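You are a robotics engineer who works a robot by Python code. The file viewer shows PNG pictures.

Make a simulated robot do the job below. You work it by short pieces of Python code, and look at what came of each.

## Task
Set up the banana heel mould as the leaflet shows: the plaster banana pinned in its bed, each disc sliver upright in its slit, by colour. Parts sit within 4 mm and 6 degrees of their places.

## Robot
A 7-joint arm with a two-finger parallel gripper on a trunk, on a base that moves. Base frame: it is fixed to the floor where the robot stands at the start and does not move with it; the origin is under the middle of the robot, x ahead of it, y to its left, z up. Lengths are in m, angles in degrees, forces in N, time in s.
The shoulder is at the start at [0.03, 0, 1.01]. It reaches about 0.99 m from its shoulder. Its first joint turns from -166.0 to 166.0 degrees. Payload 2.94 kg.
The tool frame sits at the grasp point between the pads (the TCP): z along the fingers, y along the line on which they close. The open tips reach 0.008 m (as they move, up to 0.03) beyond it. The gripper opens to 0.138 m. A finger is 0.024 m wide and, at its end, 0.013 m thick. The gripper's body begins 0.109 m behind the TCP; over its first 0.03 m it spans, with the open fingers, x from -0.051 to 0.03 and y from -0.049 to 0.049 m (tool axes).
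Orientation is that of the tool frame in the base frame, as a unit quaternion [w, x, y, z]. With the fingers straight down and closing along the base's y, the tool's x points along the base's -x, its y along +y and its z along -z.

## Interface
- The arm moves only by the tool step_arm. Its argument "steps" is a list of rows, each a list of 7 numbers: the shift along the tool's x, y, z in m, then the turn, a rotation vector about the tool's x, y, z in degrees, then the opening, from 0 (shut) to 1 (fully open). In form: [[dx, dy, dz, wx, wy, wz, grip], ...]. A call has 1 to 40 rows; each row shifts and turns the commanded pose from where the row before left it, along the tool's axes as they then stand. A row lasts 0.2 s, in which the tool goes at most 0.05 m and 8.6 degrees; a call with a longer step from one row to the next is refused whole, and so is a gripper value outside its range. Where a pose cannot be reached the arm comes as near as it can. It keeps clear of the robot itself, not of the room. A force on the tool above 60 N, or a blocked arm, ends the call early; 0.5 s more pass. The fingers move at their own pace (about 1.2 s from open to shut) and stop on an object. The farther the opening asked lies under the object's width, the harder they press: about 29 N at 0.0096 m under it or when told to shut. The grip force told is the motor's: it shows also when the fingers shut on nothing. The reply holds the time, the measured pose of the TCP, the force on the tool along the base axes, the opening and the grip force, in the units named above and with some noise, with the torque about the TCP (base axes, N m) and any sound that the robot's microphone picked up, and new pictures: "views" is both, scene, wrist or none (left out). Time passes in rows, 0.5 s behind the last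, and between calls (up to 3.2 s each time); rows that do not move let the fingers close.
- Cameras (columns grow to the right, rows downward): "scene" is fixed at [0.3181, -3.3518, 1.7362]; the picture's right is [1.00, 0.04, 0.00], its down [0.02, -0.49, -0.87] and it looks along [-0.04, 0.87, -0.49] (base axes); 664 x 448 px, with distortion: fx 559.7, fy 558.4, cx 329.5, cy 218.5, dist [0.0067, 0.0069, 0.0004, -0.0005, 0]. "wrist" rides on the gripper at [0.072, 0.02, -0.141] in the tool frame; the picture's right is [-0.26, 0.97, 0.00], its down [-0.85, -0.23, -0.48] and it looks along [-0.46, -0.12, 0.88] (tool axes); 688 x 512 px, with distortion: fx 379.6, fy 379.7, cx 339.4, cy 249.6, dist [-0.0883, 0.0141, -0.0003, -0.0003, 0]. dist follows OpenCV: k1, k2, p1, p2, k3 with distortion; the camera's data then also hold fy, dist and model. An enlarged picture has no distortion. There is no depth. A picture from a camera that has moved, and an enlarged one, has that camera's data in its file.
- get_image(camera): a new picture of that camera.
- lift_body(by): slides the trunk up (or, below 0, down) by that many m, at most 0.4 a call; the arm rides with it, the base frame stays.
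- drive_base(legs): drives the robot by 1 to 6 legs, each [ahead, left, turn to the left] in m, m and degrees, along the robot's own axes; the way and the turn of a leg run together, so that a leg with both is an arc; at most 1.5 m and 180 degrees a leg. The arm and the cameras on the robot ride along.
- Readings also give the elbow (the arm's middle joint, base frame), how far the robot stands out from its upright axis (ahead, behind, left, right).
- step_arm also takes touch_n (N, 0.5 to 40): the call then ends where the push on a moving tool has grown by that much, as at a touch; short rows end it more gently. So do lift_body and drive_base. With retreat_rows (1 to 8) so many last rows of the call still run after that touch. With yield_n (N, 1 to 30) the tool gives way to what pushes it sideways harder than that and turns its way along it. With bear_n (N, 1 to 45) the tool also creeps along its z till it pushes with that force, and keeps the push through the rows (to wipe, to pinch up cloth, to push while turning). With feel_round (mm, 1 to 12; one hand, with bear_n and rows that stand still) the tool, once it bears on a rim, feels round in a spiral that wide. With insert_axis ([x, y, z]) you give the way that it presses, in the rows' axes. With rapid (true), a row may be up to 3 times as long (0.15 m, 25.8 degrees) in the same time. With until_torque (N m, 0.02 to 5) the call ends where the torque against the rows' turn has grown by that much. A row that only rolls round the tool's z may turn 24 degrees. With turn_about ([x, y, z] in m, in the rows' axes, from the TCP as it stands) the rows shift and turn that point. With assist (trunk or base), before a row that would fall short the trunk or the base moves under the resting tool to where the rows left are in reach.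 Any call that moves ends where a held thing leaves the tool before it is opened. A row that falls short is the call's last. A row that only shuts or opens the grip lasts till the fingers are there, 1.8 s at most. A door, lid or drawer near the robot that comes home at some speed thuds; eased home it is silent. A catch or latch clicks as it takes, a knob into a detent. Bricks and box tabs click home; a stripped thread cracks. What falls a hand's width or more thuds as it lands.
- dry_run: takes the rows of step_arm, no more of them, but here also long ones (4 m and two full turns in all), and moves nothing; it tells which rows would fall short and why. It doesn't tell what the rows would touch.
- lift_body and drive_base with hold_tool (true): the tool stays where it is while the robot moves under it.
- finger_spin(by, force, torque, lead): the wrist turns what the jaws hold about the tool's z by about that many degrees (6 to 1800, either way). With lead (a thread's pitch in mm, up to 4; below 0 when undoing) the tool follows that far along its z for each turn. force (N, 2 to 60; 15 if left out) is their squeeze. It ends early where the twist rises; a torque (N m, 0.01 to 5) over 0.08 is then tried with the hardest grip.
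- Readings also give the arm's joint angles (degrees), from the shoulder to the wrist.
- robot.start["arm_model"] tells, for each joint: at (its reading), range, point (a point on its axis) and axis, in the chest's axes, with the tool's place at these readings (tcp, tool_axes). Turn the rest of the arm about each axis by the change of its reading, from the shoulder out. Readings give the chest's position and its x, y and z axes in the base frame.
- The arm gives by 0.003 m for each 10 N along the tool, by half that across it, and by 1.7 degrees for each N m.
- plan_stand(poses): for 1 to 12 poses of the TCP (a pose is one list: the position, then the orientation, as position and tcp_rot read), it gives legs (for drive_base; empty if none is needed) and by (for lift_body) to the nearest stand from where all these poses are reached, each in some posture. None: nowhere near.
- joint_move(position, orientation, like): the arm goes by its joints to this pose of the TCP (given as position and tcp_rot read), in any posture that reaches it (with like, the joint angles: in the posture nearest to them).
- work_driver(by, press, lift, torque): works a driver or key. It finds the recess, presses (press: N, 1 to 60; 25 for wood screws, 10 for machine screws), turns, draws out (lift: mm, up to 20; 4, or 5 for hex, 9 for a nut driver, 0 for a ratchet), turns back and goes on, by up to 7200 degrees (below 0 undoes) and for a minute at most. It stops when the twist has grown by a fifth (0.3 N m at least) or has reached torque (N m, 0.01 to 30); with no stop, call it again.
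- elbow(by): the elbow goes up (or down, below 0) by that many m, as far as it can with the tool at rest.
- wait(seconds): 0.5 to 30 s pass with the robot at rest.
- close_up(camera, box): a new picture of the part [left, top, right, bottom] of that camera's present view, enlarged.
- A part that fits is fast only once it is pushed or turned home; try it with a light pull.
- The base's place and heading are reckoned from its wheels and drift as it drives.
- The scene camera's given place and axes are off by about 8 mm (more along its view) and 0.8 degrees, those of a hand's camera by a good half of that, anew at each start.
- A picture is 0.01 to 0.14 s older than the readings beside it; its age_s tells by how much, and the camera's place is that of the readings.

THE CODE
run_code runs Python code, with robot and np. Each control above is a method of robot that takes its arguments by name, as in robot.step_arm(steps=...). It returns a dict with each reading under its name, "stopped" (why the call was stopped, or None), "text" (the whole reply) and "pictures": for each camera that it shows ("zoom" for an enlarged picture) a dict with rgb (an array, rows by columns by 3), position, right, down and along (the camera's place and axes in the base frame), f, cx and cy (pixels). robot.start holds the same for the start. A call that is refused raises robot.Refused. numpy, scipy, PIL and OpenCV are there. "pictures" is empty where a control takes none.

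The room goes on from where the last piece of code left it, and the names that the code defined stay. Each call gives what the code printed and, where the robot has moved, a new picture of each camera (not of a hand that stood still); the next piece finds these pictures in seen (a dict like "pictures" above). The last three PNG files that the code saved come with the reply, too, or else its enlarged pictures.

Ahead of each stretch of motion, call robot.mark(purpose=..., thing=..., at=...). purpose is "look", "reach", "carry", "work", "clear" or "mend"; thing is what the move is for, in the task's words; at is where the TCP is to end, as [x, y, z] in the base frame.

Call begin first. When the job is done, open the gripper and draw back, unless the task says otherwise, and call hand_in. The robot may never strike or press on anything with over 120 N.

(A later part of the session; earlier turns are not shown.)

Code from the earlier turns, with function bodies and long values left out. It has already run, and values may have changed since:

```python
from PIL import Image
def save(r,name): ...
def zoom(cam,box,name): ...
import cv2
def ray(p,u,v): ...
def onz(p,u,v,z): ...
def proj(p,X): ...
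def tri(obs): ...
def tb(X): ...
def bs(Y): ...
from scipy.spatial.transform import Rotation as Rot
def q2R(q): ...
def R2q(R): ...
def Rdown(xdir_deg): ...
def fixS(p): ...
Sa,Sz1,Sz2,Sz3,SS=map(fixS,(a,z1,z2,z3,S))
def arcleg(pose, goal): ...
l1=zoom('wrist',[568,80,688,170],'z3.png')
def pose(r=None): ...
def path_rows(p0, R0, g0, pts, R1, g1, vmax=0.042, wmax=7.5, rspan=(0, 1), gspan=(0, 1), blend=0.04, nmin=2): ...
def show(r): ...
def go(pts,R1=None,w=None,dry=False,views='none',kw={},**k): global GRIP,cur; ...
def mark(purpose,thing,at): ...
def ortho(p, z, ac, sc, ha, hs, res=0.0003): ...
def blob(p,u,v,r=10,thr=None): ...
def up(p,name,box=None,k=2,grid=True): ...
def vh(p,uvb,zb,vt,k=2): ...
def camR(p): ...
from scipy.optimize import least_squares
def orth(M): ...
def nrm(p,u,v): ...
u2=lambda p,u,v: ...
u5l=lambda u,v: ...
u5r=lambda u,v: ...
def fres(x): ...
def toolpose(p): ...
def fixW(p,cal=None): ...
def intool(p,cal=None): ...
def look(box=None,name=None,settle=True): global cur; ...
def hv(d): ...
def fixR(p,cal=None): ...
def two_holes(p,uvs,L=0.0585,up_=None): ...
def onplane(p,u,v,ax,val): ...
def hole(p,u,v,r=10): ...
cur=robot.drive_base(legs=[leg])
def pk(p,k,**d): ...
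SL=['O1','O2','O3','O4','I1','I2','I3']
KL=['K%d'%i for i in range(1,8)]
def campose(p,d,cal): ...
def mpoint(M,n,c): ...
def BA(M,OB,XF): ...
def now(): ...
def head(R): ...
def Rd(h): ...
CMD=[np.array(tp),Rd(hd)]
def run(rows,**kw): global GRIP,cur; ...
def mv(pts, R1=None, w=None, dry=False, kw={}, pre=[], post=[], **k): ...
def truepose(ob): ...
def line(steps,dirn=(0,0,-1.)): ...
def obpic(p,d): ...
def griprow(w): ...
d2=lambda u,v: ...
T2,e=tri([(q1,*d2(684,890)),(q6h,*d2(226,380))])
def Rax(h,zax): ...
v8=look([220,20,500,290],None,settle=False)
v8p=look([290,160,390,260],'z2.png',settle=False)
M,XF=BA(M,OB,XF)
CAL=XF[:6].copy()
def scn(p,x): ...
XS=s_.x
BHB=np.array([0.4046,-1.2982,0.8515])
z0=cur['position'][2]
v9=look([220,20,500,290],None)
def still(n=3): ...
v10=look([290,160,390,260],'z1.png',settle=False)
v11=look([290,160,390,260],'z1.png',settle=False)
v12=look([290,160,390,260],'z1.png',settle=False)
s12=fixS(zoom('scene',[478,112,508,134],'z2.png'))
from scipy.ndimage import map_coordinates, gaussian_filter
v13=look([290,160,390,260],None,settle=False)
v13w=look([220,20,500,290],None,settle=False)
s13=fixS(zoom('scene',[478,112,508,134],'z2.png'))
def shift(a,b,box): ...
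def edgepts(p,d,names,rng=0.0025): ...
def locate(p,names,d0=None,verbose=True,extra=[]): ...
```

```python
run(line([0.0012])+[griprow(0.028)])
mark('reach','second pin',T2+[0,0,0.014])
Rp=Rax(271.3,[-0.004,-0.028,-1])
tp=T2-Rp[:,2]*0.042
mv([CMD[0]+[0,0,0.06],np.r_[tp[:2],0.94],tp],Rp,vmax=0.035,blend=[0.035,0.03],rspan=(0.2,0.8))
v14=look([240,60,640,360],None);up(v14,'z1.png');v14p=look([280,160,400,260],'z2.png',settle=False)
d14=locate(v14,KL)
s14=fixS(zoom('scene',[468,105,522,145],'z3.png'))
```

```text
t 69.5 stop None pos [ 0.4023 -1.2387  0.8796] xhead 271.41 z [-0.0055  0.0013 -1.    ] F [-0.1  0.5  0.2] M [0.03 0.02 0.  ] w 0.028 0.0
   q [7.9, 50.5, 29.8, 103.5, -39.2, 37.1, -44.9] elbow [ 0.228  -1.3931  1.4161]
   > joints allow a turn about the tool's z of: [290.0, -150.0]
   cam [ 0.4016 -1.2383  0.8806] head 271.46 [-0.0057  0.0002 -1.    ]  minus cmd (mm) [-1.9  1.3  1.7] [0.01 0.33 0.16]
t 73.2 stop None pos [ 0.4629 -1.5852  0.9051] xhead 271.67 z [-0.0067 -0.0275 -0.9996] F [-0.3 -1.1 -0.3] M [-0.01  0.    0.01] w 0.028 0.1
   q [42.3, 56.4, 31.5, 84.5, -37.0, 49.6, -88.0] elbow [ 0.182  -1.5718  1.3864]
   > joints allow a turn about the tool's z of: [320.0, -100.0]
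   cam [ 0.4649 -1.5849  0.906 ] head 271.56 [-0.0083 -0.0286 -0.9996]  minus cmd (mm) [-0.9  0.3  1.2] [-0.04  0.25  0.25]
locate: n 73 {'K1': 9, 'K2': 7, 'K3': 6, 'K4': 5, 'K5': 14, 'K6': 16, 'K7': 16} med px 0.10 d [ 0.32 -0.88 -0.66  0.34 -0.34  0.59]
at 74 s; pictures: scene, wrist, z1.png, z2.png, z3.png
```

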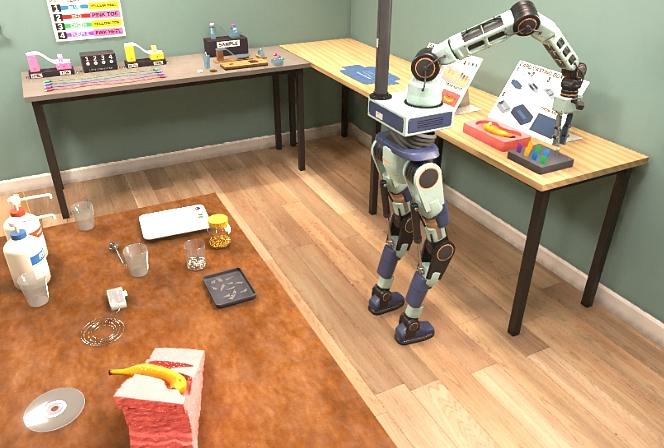

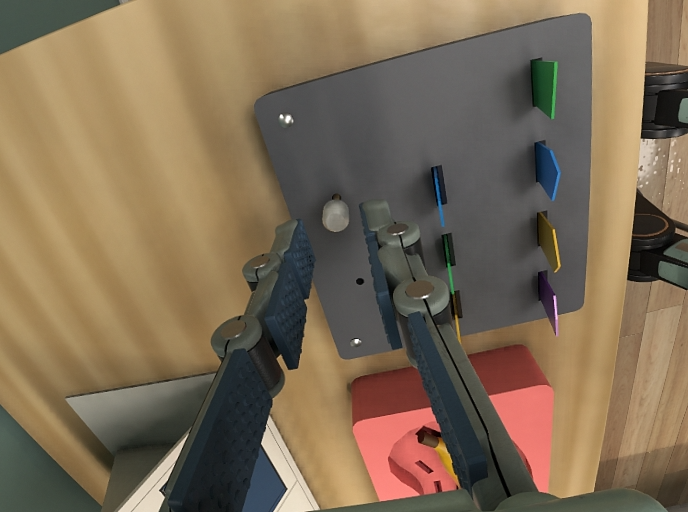

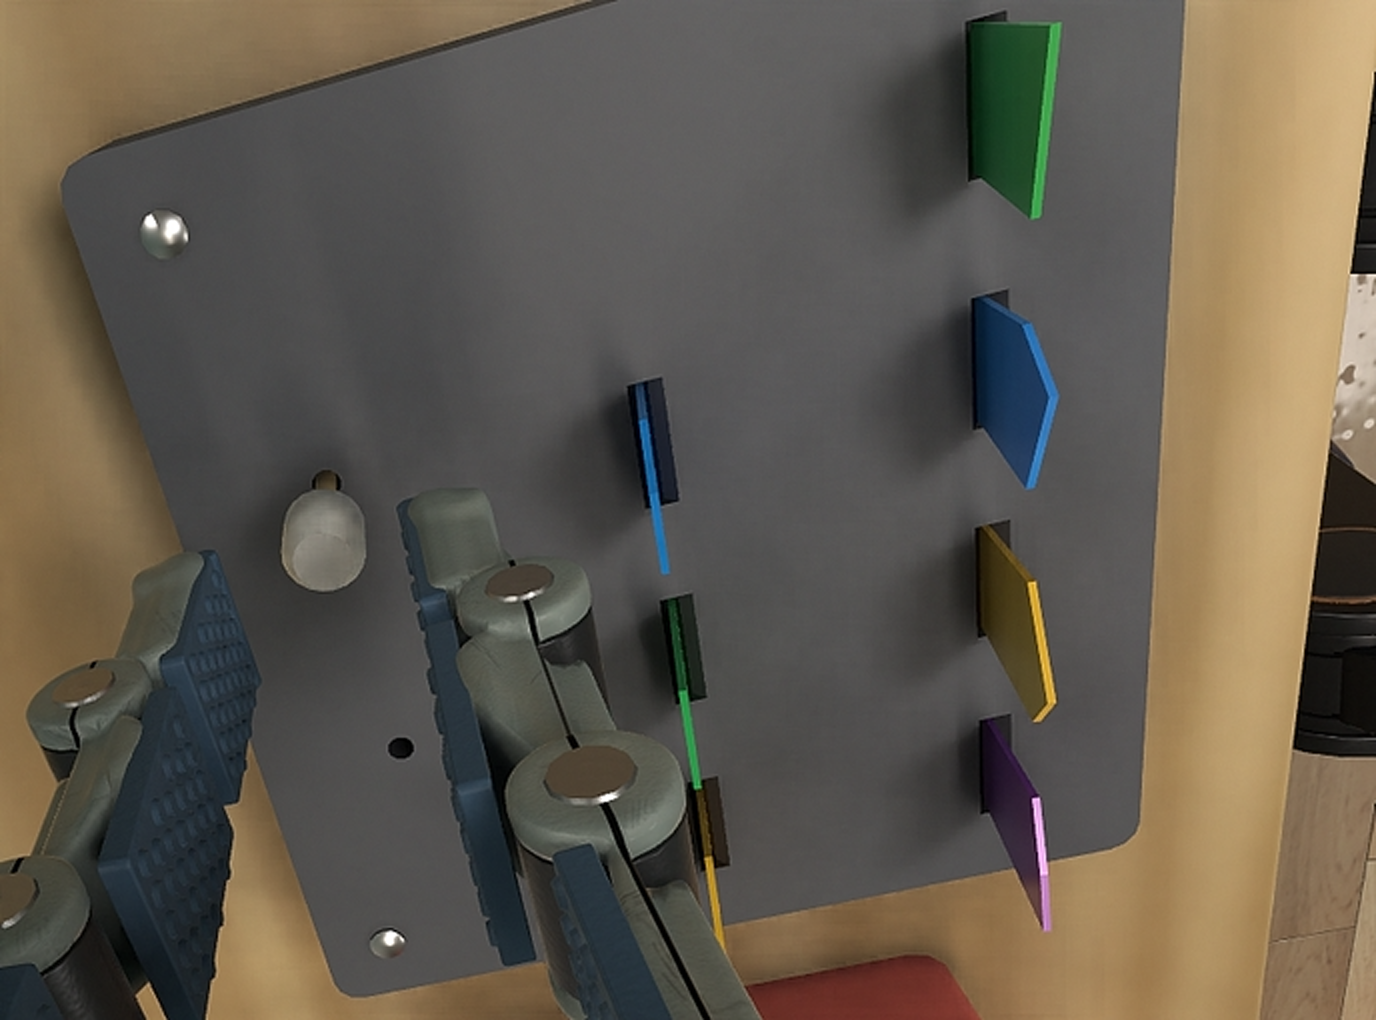

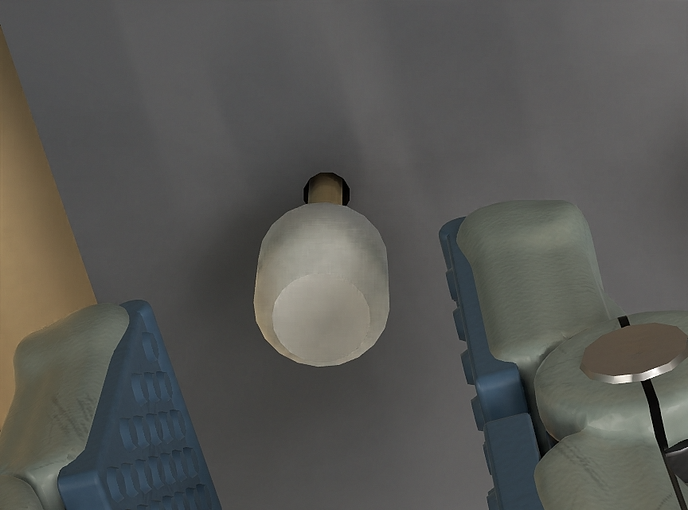

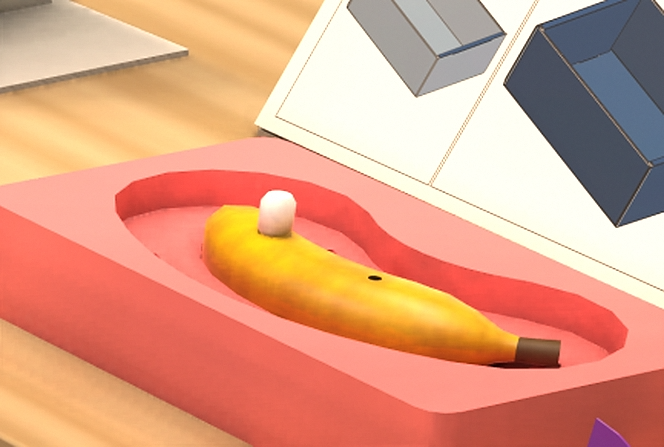

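```python
q=obpic(v14p,d14);t2=onz(q,321.5,317.5,0.863);P,R=truepose(dict(p=v14,d=d14));rel=R.T@(t2-P);print(t2,rel)
assert np.hypot(*rel[:2])<0.003
mv([CMD[0]+R@(rel-[0,0,0.0145])],vmax=0.012,post=[griprow(0.004)])
assert 0.012<cur['width']<0.016
mark('carry','second pin',np.r_[BHB[:2],0.883])
upv=-CMD[1][:,2];tp=np.r_[BHB[:2]+[0,0.0005],0.936]
mv([CMD[0]+upv*0.08,tp+[0,0,0.025],tp],Rd(271.3),vmax=0.026,blend=[0.04,0.03],rspan=(0.15,0.8))
v15=look([220,20,500,290],None);up(v15,'z1.png')
v15p=look([290,160,390,260],'z2.png',settle=False)
uv=proj(SS,bs(tp-[0,0,0.05]))[0];s15=fixS(zoom('scene',[uv[0]-27,uv[1]-20,uv[0]+27,uv[1]+20],'z3.png'))
up(s15,'z3.png',(200,130,420,360),4)
d15=locate(v15,SL)
```

```text
[ 0.4655 -1.5864  0.863 ] [-0.0006 -0.0006  0.0423]
t 75.6 stop None pos [ 0.4659 -1.5844  0.8765] xhead 271.67 z [-0.0077 -0.0258 -0.9996] F [-0.1  0.4  0.1] M [0.03 0.01 0.01] w 0.014 26.8
   q [41.3, 59.2, 30.0, 83.7, -38.1, 47.4, -87.4] elbow [ 0.192  -1.5696  1.3673]
   > joints allow a turn about the tool's z of: [320.0, -100.0]
   cam [ 0.4651 -1.5861  0.8776] head 271.66 [-0.007  -0.0273 -0.9996]  minus cmd (mm) [-1.  -0.6  0.6] [0.04 0.18 0.35]
t 79.6 stop None pos [ 0.4042 -1.2955  0.937 ] xhead 271.51 z [-0.0069  0.0075 -0.9999] F [ 0.5 -0.1  0. ] M [-0.02  0.03  0.02] w 0.014 26.1
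   q [18.1, 43.0, 33.7, 106.7, -34.3, 41.2, -55.1] elbow [ 0.1905 -1.4347  1.4536]
   > joints allow a turn about the tool's z of: [300.0, -140.0]
   cam [ 0.4043 -1.2968  0.9374] head 271.55 [-0.0073  0.0079 -0.9999]  minus cmd (mm) [-0.3  0.9  1.4] [0.45 0.41 0.25]
locate: n 115 {'O1': 0, 'O2': 23, 'O3': 28, 'O4': 28, 'I1': 0, 'I2': 8, 'I3': 28} med px 0.20 d [-0.06 -0.63 -0.72 -0.14 -0.16 -0.7 ]
at 80 s; pictures: scene, wrist, z1.png, z2.png, z3.png
```

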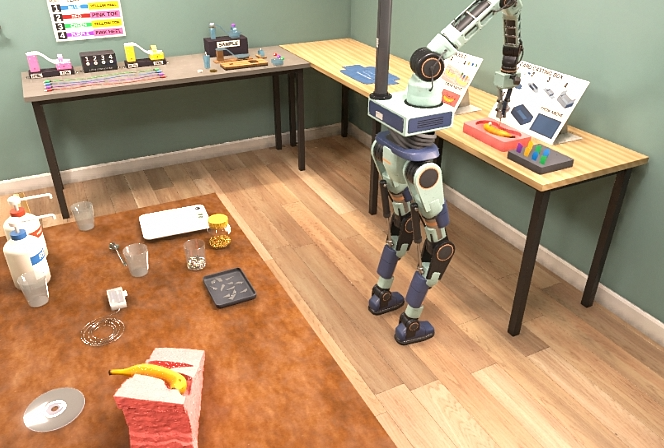

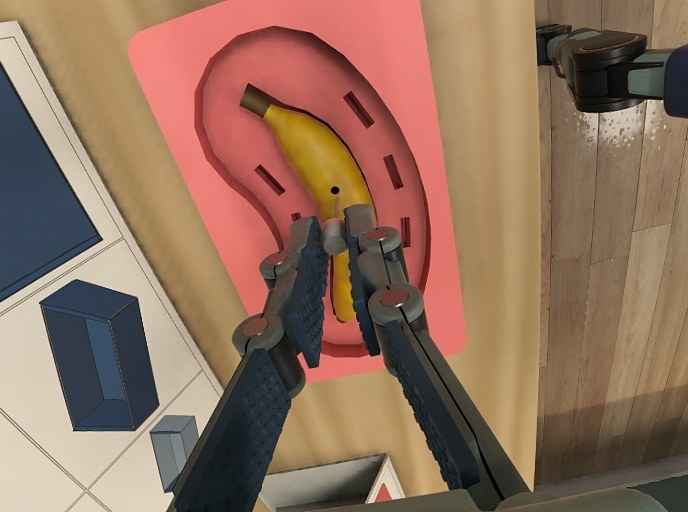

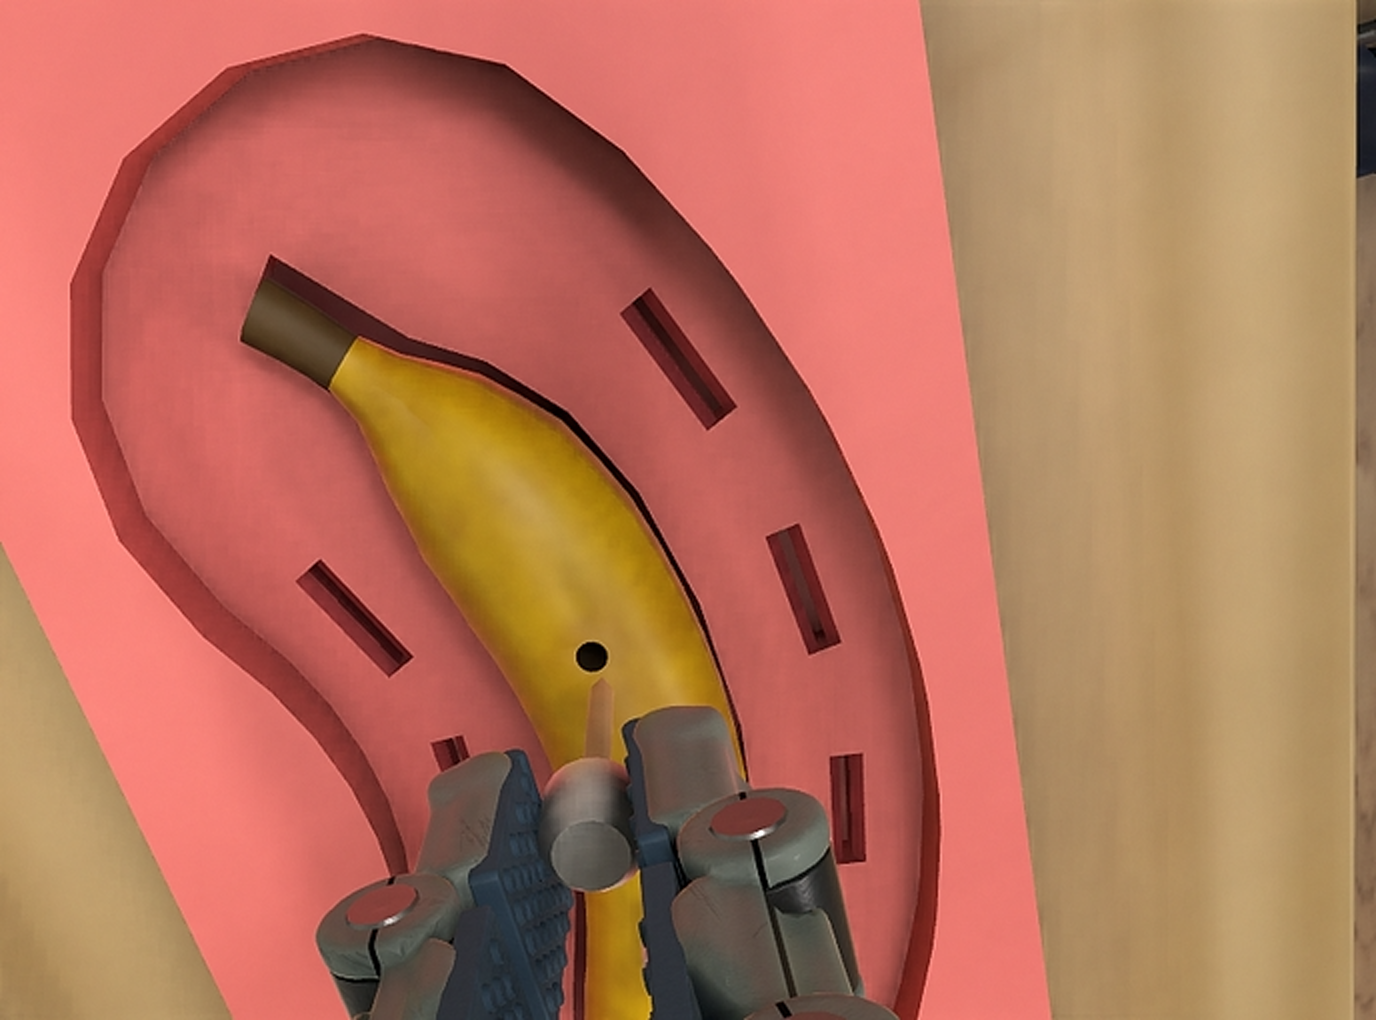

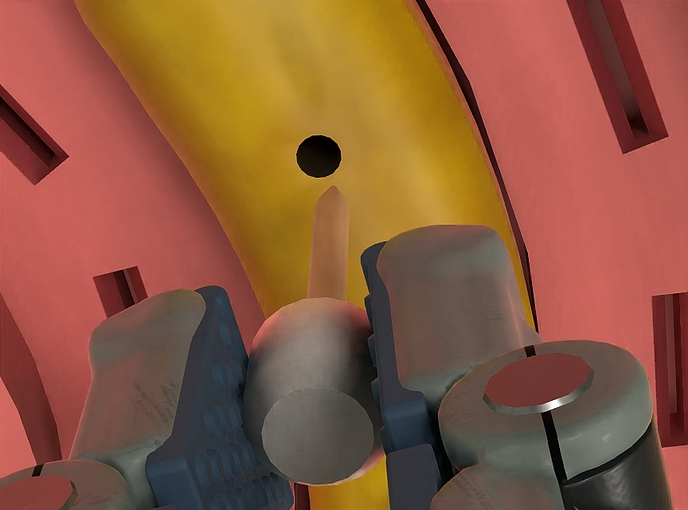

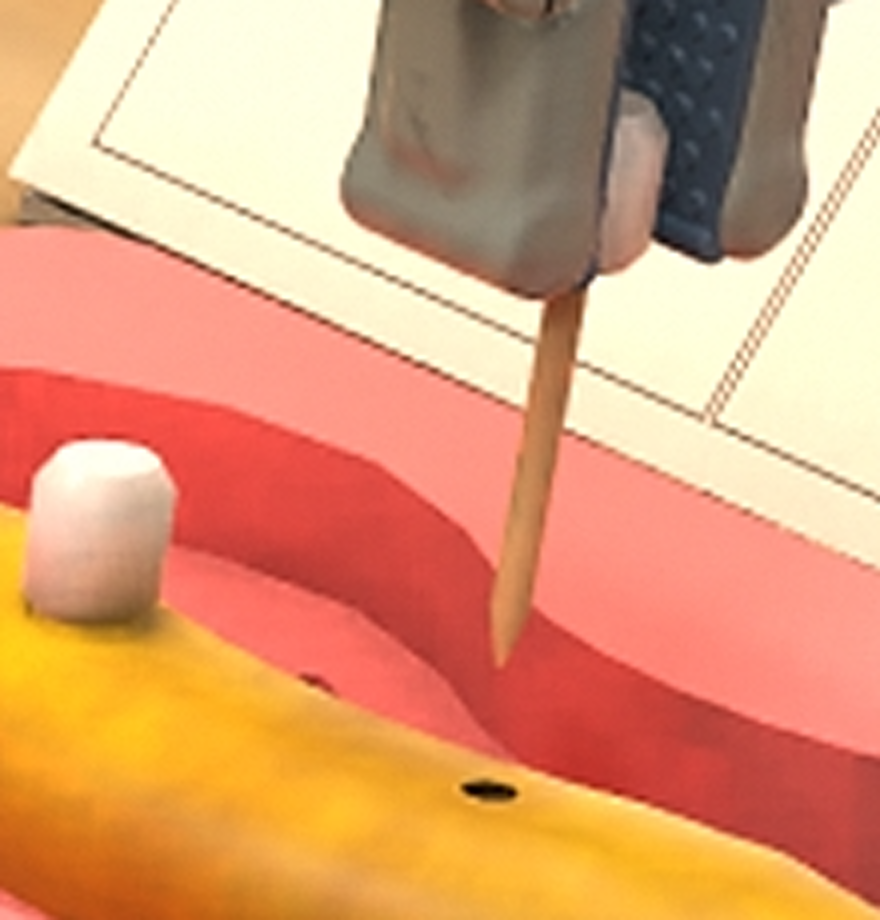

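```python
qw=obpic(v15p,d15);qs=scn(s15,XS);f4=lambda u,v:np.array([200+(u+.5)/4-.5,130+(v+.5)/4-.5])
sB=hole(s15,*f4(488,790),9);uB=hole(v15p,319,156,30)
HBn=onz(qw,*uB[:2],0.8515);print('hole',HBn,BHB)
ds=proj(qs,HBn)[0]-sB[:2];print(ds)
tip,e=tri([(qw,333,188),(qs,*(f4(500,667)+ds))]);print('tip',tip,e)
P,R=truepose(dict(p=v15,d=d15));print('tip in tool',R.T@(tip-P))
o,d1=ray(qs,*(f4(500,667)+ds));_,d2_=ray(qs,*(f4(564,315)+ds));n=np.cross(d1,d2_)
ow,dw=ray(qw,318,437.5);top=ow+dw*((o-ow)@n)/(dw@n);print('top',top,R.T@(top-P),np.linalg.norm(top-tip),(tip-top)/np.linalg.norm(top-tip))
ts=np.linspace(0.15,0.18,3001);t_=ts[np.argmin(abs(np.linalg.norm(ow+ts[:,None]*dw-tip,axis=1)-0.0588))];top2=ow+t_*dw;print('top by length',top2,(tip-top2)/0.0588)
print('tip-hole',(tip-HBn)*1000)
```

```text
hole [ 0.4044 -1.298   0.8515] [ 0.4046 -1.2982  0.8515]
[0.2786 0.398 ]
tip [ 0.4026 -1.2989  0.8652] [array([-0.9, -0.6]), array([ 0.1, -0. ])]
tip in tool [0.0017 0.0011 0.072 ]
top [ 0.404  -1.2997  0.9257] [0.0021 0.0001 0.0115] 0.06055598758145988 [-0.0231  0.0145 -0.9996]
top by length [ 0.4042 -1.2988  0.924 ] [-0.0278 -0.0009 -0.9996]
tip-hole [-1.8624 -0.8887 13.6966]
at 80 s; pictures: none, as the robot has not moved
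```

```python
ax=np.array([-0.025,0.007,-1]);ax/=np.linalg.norm(ax)
dR=Rot.from_rotvec(np.cross(ax,[0,0,-1.])).as_matrix()
Pn=HBn+[0,0,0.006]-dR@(tip-P)
mv([CMD[0]+(Pn-P)],dR@CMD[1],vmax=0.005)
v16=look([220,20,500,290],None,settle=False);d16=locate(v16,SL);P2,R2=truepose(dict(p=v16,d=d16));tip2=P2+R2@R.T@(tip-P);print('tip-hole',(tip2-HBn)*1000,R2@R.T@ax)
er=(HBn-tip2)*[1,1,0];assert np.linalg.norm(er)<0.0025
z0=cur['position'][2];need=tip2[2]-HBn[2]+0.0417;print(need)
mark('work','second pin',CMD[0]-[0,0,need])
rows=line([0.004]*10+[0.002]*3+[0.001]*8)
rows[0][:3]=[float(x) for x in np.array(rows[0][:3])+CMD[1].T@er]
run(rows,touch_n=8)
print('descended',z0-cur['position'][2])
v17=look([220,20,500,290],'z1.png',settle=False);d17=locate(v17,SL);print(truepose(dict(p=v17,d=d17))[0],P2)
s17=fixS(zoom('scene',[468,105,522,145],'z3.png'))
```

```text
t 81.1 stop None pos [ 0.4043 -1.2955  0.9291] xhead 271.41 z [ 0.022  -0.0054 -0.9997] F [-0.2 -1.   0.4] M [0.01 0.   0.02] w 0.014 26.5
   q [17.2, 42.8, 33.0, 108.3, -37.3, 38.8, -51.7] elbow [ 0.1917 -1.4312  1.4522]
   > joints allow a turn about the tool's z of: [300.0, -140.0]
   cam [ 0.4049 -1.2966  0.93  ] head 271.41 [ 0.0213 -0.0084 -0.9997]  minus cmd (mm) [ 0.2 -0.3  1.7] [-0.08  0.21  0.11]
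locate: n 118 {'O1': 2, 'O2': 28, 'O3': 28, 'O4': 28, 'I1': 0, 'I2': 4, 'I3': 28} med px 0.21 d [-1.4  -0.44 -0.22  0.15  0.07  0.6 ]
tip-hole [-0.4772 -1.3353  6.2918] [ 0.0026 -0.0087 -1.    ]
0.04799184255078519
t 85.6 stop stopped in row 20: the force on the tool changed by as much as was asked; the commanded pose now lies on the row's line, as far along as the tool got pos [ 0.4033 -1.2949  0.8806] xhead 271.51 z [ 0.022  -0.0054 -0.9997] F [-1. -1.  1.] M [ 0.01 -0.05 -0.01] w 0.014 26.7
   q [13.6, 48.2, 28.5, 107.3, -40.8, 33.9, -48.7] elbow [ 0.2165 -1.4223  1.4256]
   > joints allow a turn about the tool's z of: [300.0, -140.0]
   > stopped in row 20: the force on the tool changed by as much as was asked; the commanded pose now lies on the row's line, as far along as the tool got
   cam [ 0.4036 -1.2952  0.8831] head 271.54 [ 0.0211 -0.0068 -0.9998]  minus cmd (mm) [0. 0. 0.] [0. 0. 0.]
descended 0.04849999999999999
locate: n 110 {'O1': 0, 'O2': 24, 'O3': 28, 'O4': 28, 'I1': 0, 'I2': 2, 'I3': 28} med px 0.30 d [ 0.41  0.08 -1.38  0.13 -0.05 -0.45]
[ 0.404  -1.2951  0.8817] [ 0.4035 -1.297   0.9298]
at 86 s; pictures: scene, wrist, z1.png, z3.png
```

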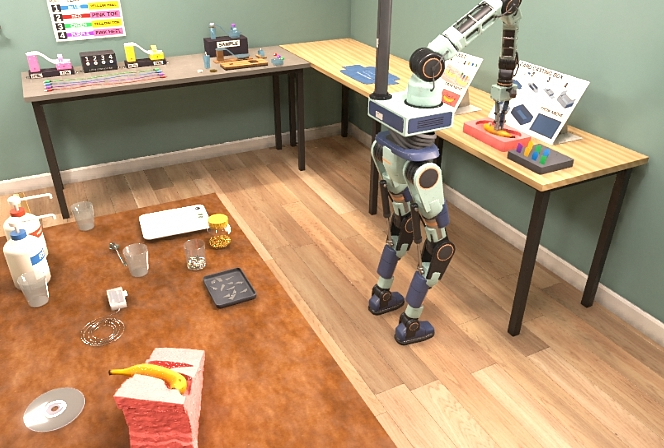

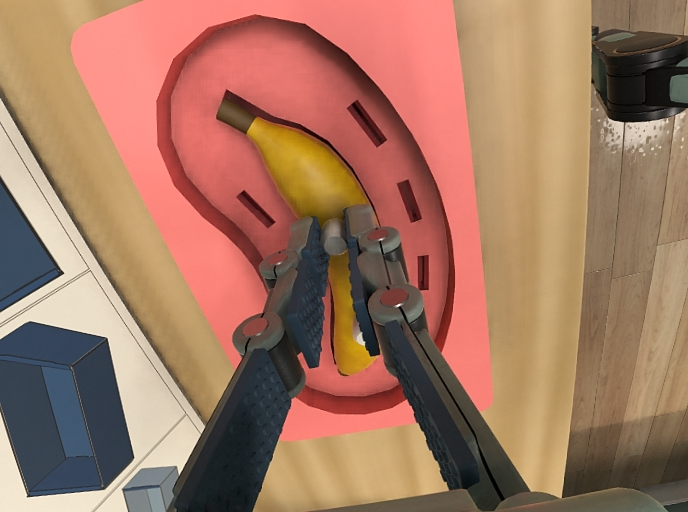

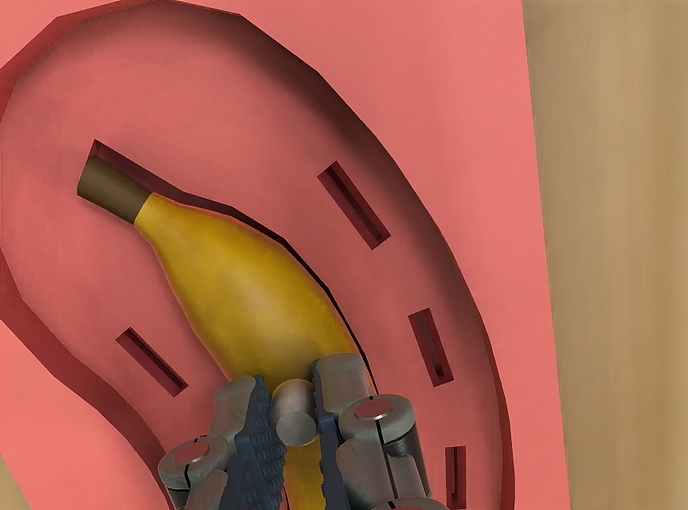

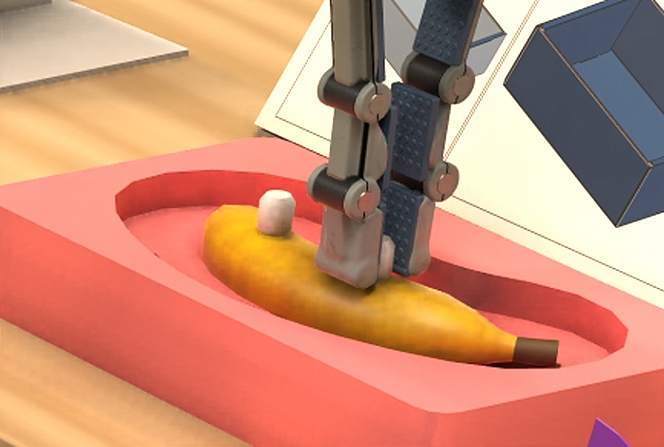

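```python
e1=look([385,170,455,300],None,settle=False)
def stretch(im,g=1.8): return np.clip(im.astype(float)*g,0,255).astype(np.uint8)
e2=look([395,245,455,300],None,settle=False);e3=look([380,172,440,228],None,settle=False)
Image.fromarray(stretch(np.hstack([e2['rgb'],e3['rgb']]),2)).save('z1.png')
up(l1,'z2.png',(20,100,688,420),2)
print(e2['f'],e3['f'])
```

```text
3482.8 3414.5
at 86 s; pictures: z1.png, z2.png
```

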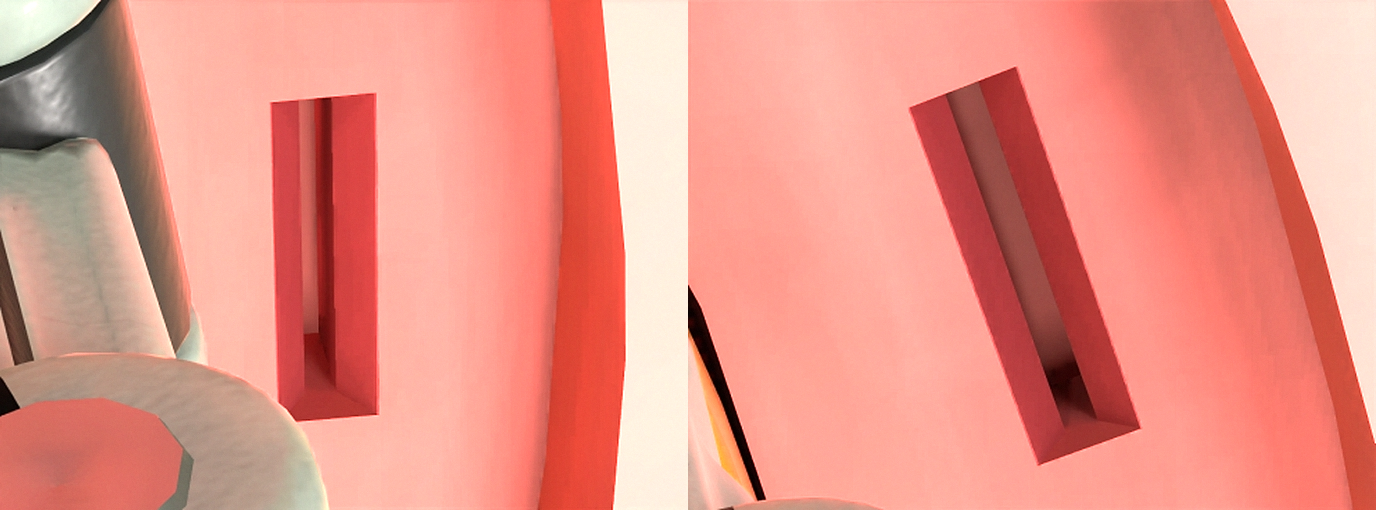

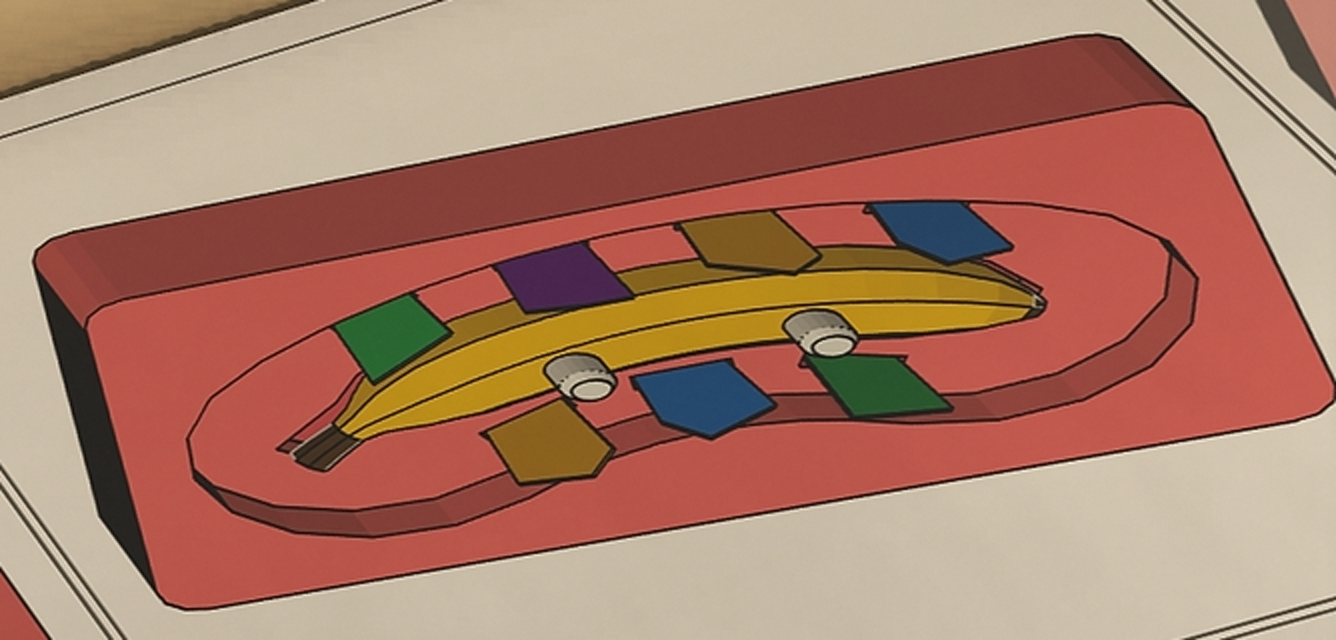

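```python
def sframe(n):
    a_,s_,an=M[n];z=M['zk'][0] if n[0]=='K' else M['zf'][0]
    return np.array([a_,s_,z]),np.array([np.sin(an),-np.cos(an),0]),np.array([np.cos(an),np.sin(an),0])  # centre, along (to the right), across (far)
c,ex,ey=sframe('O2');o,d=ray(obpic(e2,d17),312,333)
for half in(0.01015,0.011,0.012): print(half,(o+d*((c-ex*half-o)@ex)/(d@ex))[2]-c[2])
for n in KL: M[n][2]=np.radians(1.3)
mark('clear','second pin',CMD[0]+[0,0,0.06])
run([griprow(0.027)])
c,ex,ey=sframe('K5')
mark('reach','yellow disc sliver',c+[0,0,0.049])
tp=c+[0,0,0.078]
mv([CMD[0]+[0,0,0.055],np.r_[tp[:2],0.938],tp],Rd(271.3),vmax=0.035,blend=[0.03,0.025],rspan=(0.2,0.8))
v18=look([170,0,600,320],None);up(v18,'z1.png');d18=locate(v18,KL)
P,R=truepose(dict(p=v18,d=d18));print('slot in tool',R.T@(c-P),head(R),R[:,2],P-CMD[0])
s18=fixS(zoom('scene',[468,105,522,145],'z3.png'))
```

```text
0.01015 -0.006970977296682168
0.011 -0.008206046248942278
0.012 -0.00965906854571874
t 86.2 stop None pos [ 0.4032 -1.2948  0.8806] xhead 271.51 z [ 0.022  -0.0054 -0.9997] F [ 0.5  0.5 -0.1] M [-0.03 -0.01 -0.03] w 0.027 0.1
   q [13.6, 48.2, 28.5, 107.3, -40.9, 33.9, -48.7] elbow [ 0.2165 -1.4223  1.4256]
   > mean force: [0.22, 0.06, 0.16]
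   > joints allow a turn about the tool's z of: [300.0, -140.0]
   cam [ 0.4035 -1.295   0.8831] head 271.54 [ 0.0209 -0.0067 -0.9998]  minus cmd (mm) [-0.1  0.1  0. ] [0.   0.01 0.  ]
t 88.9 stop None pos [ 0.4026 -1.4917  0.9062] xhead 270.90 z [ 0.0017  0.001  -1.    ] F [-0.  -0.2  0.5] M [-0.    0.01  0.  ] w 0.027 0.1
   q [39.0, 46.7, 30.9, 105.2, -36.8, 38.4, -76.1] elbow [ 0.1651 -1.5321  1.4359]
   > joints allow a turn about the tool's z of: [330.0, -120.0]
   cam [ 0.404  -1.4927  0.9072] head 270.99 [ 0.0015  0.0001 -1.    ]  minus cmd (mm) [ 1.3  0.5 -1.7] [ 0.01 -0.08 -0.31]
locate: n 86 {'K1': 16, 'K2': 16, 'K3': 9, 'K4': 0, 'K5': 14, 'K6': 17, 'K7': 14} med px 0.09 d [-0.18 -0.75 -0.71  0.29  0.06  1.14]
slot in tool [-0.0004  0.0013  0.0756] 271.0334812743351 [ 0.0018 -0.0002 -1.    ] [ 0.0012 -0.0003 -0.0024]
at 89 s; pictures: scene, wrist, z1.png, z3.png
```

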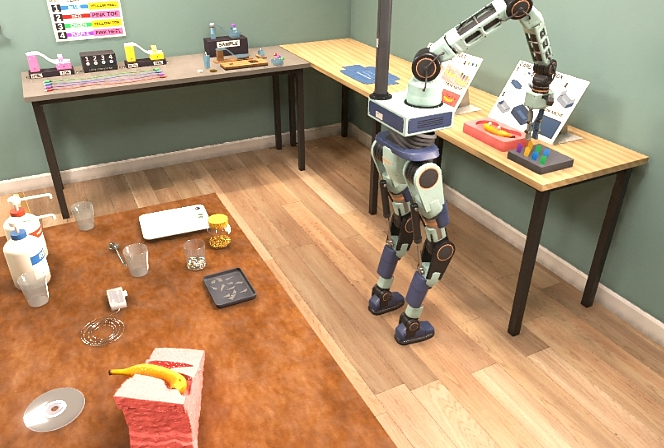

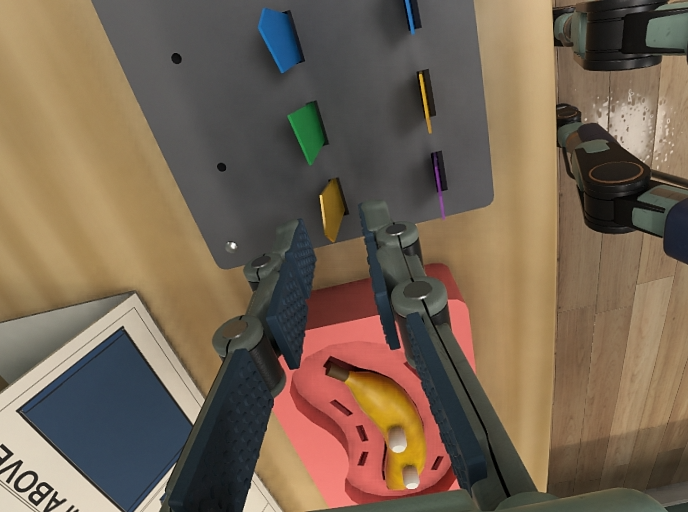

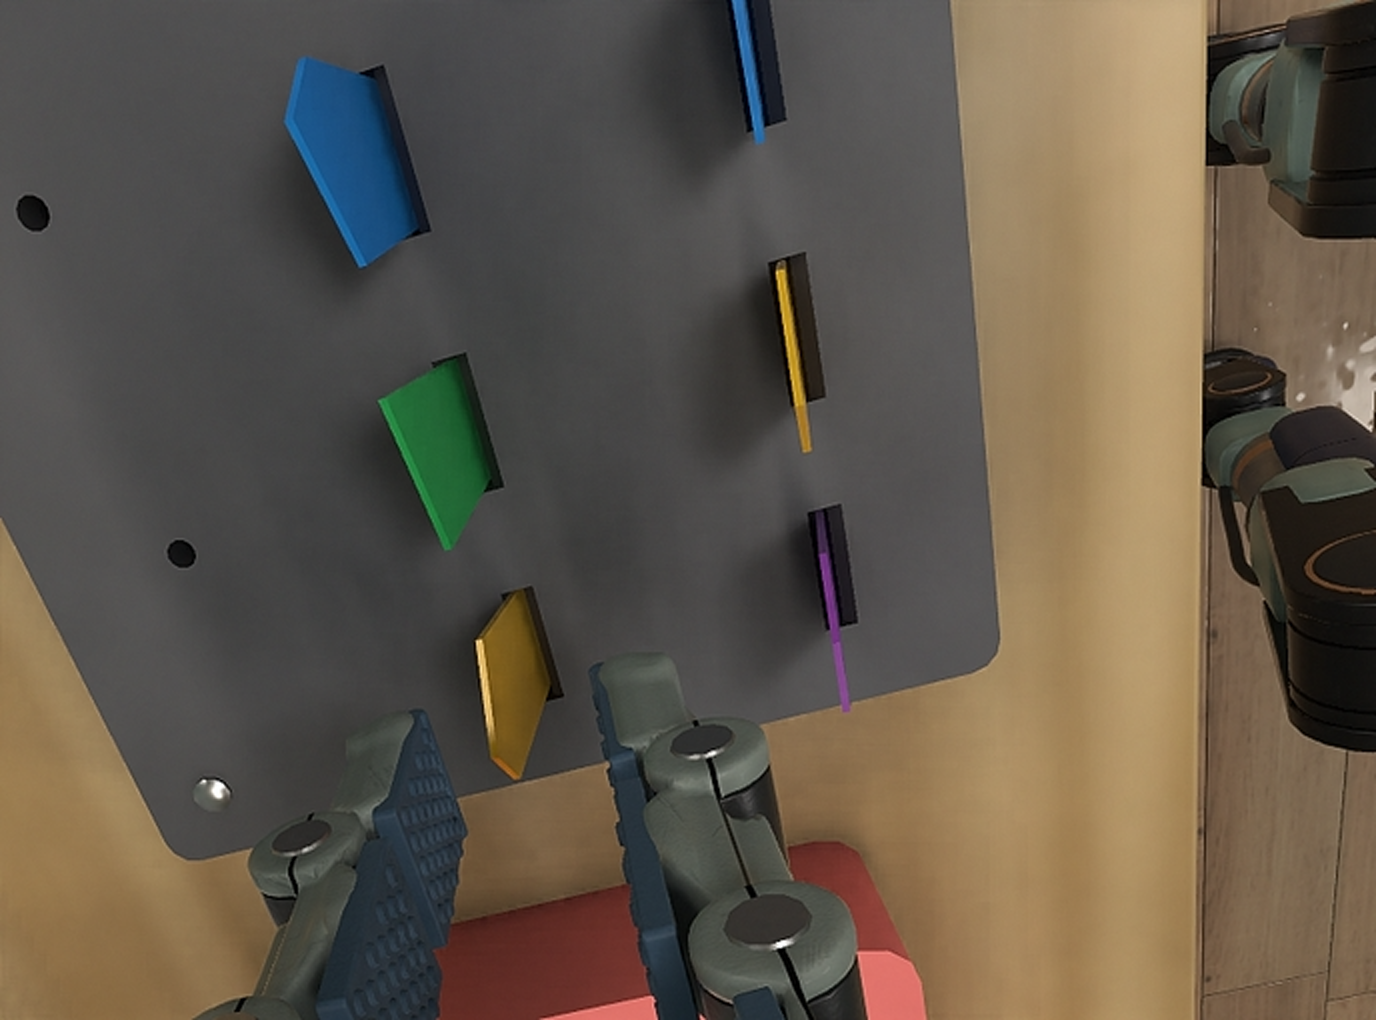

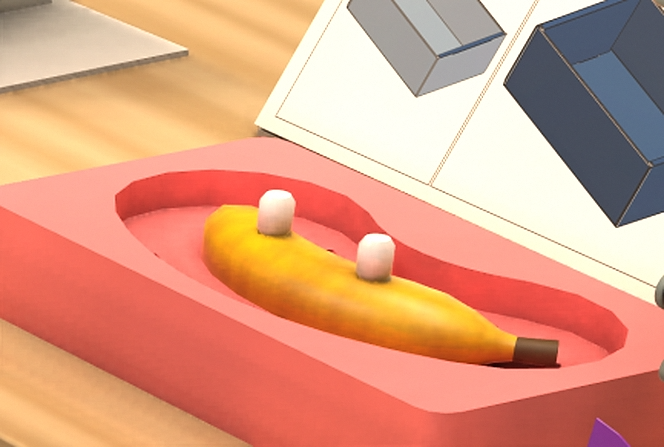

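```python
GZ=0.0485
mv([CMD[0]+(c+[0,0,GZ]-P)],vmax=0.012,post=[griprow(0.0)])
v19=look([170,0,600,320],None,settle=False);d19=locate(v19,KL)
P,R=truepose(dict(p=v19,d=d19));print('slot in tool',R.T@(c-P),head(R),R[:,2],P-CMD[0])
v19p=look([280,170,400,280],'z1.png',settle=False)
def szoom(X,hw=27,hh=20,name='z3.png'):
    uv=proj(scn(SS,XS),X)[0];return fixS(zoom('scene',[float(uv[0]-hw),float(uv[1]-hh),float(uv[0]+hw),float(uv[1]+hh)],name))
s19=szoom(c+[0,0,0.02])
```

```text
t 91.3 stop None pos [ 0.4012 -1.4922  0.8791] xhead 270.90 z [ 0.001  -0.0017 -1.    ] F [ 0.4 -0.7 -0.1] M [-0.   -0.02  0.  ] w 0.0013 24.4
   q [37.5, 49.4, 28.6, 105.2, -38.7, 35.4, -74.7] elbow [ 0.1802 -1.5344  1.4204]
   > joints allow a turn about the tool's z of: [330.0, -120.0]
   cam [ 0.4005 -1.4936  0.8795] head 271.02 [ 0.0004 -0.0002 -1.    ]  minus cmd (mm) [-1.  -0.7 -2.4] [-0.01 -0.03 -0.28]
locate: n 76 {'K1': 16, 'K2': 16, 'K3': 7, 'K4': 0, 'K5': 4, 'K6': 17, 'K7': 16} med px 0.13 d [1.49 0.06 0.34 0.43 0.01 0.38]
slot in tool [-0.0003 -0.0007  0.0489] 271.0426471558824 [ 0.0004  0.0003 -1.    ] [ 0.0005 -0.0006 -0.002 ]
at 91 s; pictures: scene, wrist, z1.png, z3.png
```

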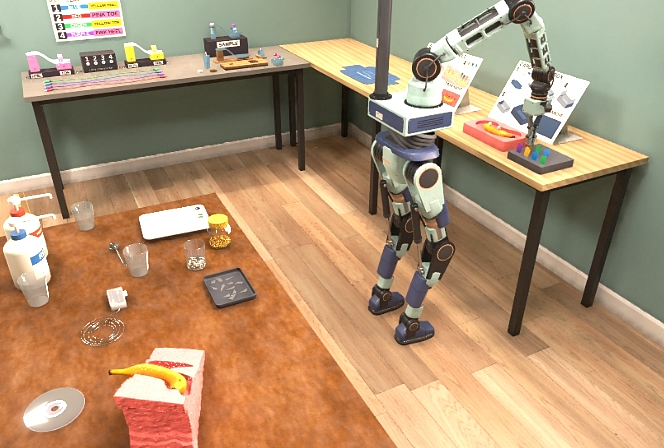

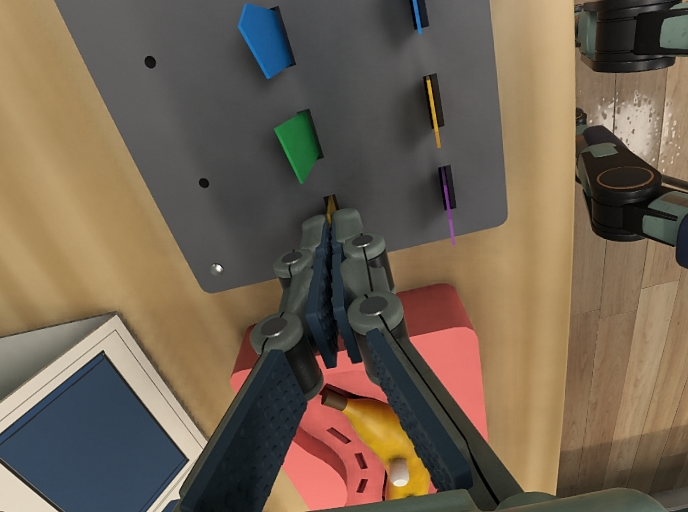

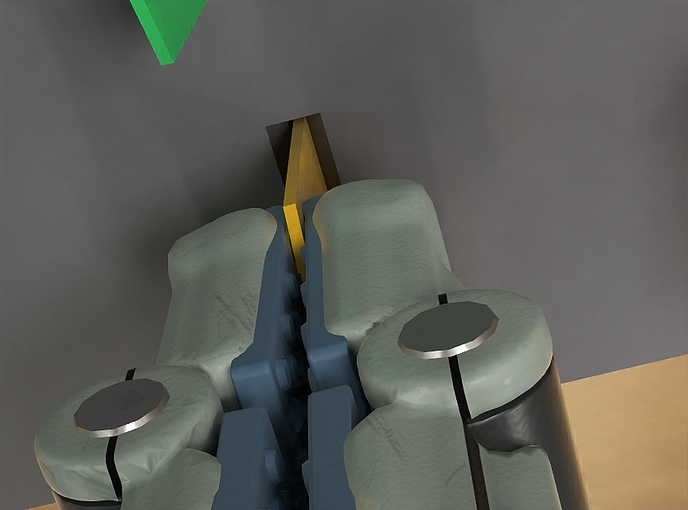

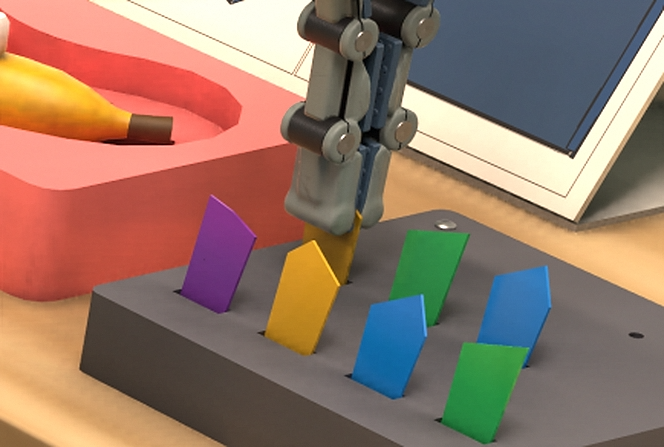

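```python
def carry(n,thing,h=0.070,ztr=0.945):
    c,ex,ey=sframe(n);mark('carry',thing,c+[0,0,GZ])
    tp=c+[0,0,h]-OFF
    mv([np.r_[CMD[0][:2],ztr],np.r_[tp[:2],ztr],tp],Rd(270+np.degrees(M[n][2])+0.25),vmax=0.03,blend=[0.035,0.025],rspan=(0.15,0.8))
OFF=np.array([0.0005,-0.0003,-0.002])
carry('I3','yellow disc sliver',h=0.073)
c,ex,ey=sframe('I3')
v20=look([200,60,600,360],None);d20=locate(v20,SL)
P,R=truepose(dict(p=v20,d=d20));print('slit in tool',R.T@(c-P),head(R),R[:,2],P-CMD[0])
v20p=look([290,160,380,230],'z1.png',settle=False)
s20=szoom(c+[0,0,0.02],name='z2.png');up(s20,'z2.png',(230,110,430,310),5)
```

```text
t 94.3 stop None pos [ 0.4464 -1.3065  0.9014] xhead 296.45 z [ 0.0057  0.0027 -1.    ] F [-0.2  0.5  0.8] M [ 0.01  0.03 -0.01] w 0.0013 24.5
   q [19.9, 52.4, 36.2, 97.9, -42.2, 43.8, -78.0] elbow [ 0.2266 -1.4533  1.4081]
   > joints allow a turn about the tool's z of: [320.0, -110.0]
   cam [ 0.4487 -1.3072  0.9039] head 296.39 [ 0.0086  0.0023 -1.    ]  minus cmd (mm) [ 2.1 -0.1 -0.5] [ 0.13 -0.49  0.01]
locate: n 105 {'O1': 6, 'O2': 28, 'O3': 28, 'O4': 28, 'I1': 0, 'I2': 0, 'I3': 15} med px 0.13 d [-1.58 -0.68 -0.82  0.02 -0.11 -0.05]
slit in tool [-0.0006  0.0004  0.0739] 296.382022912662 [ 0.0091  0.0022 -1.    ] [ 0.0004 -0.0008 -0.0011]
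at 95 s; pictures: scene, wrist, z1.png, z2.png
```

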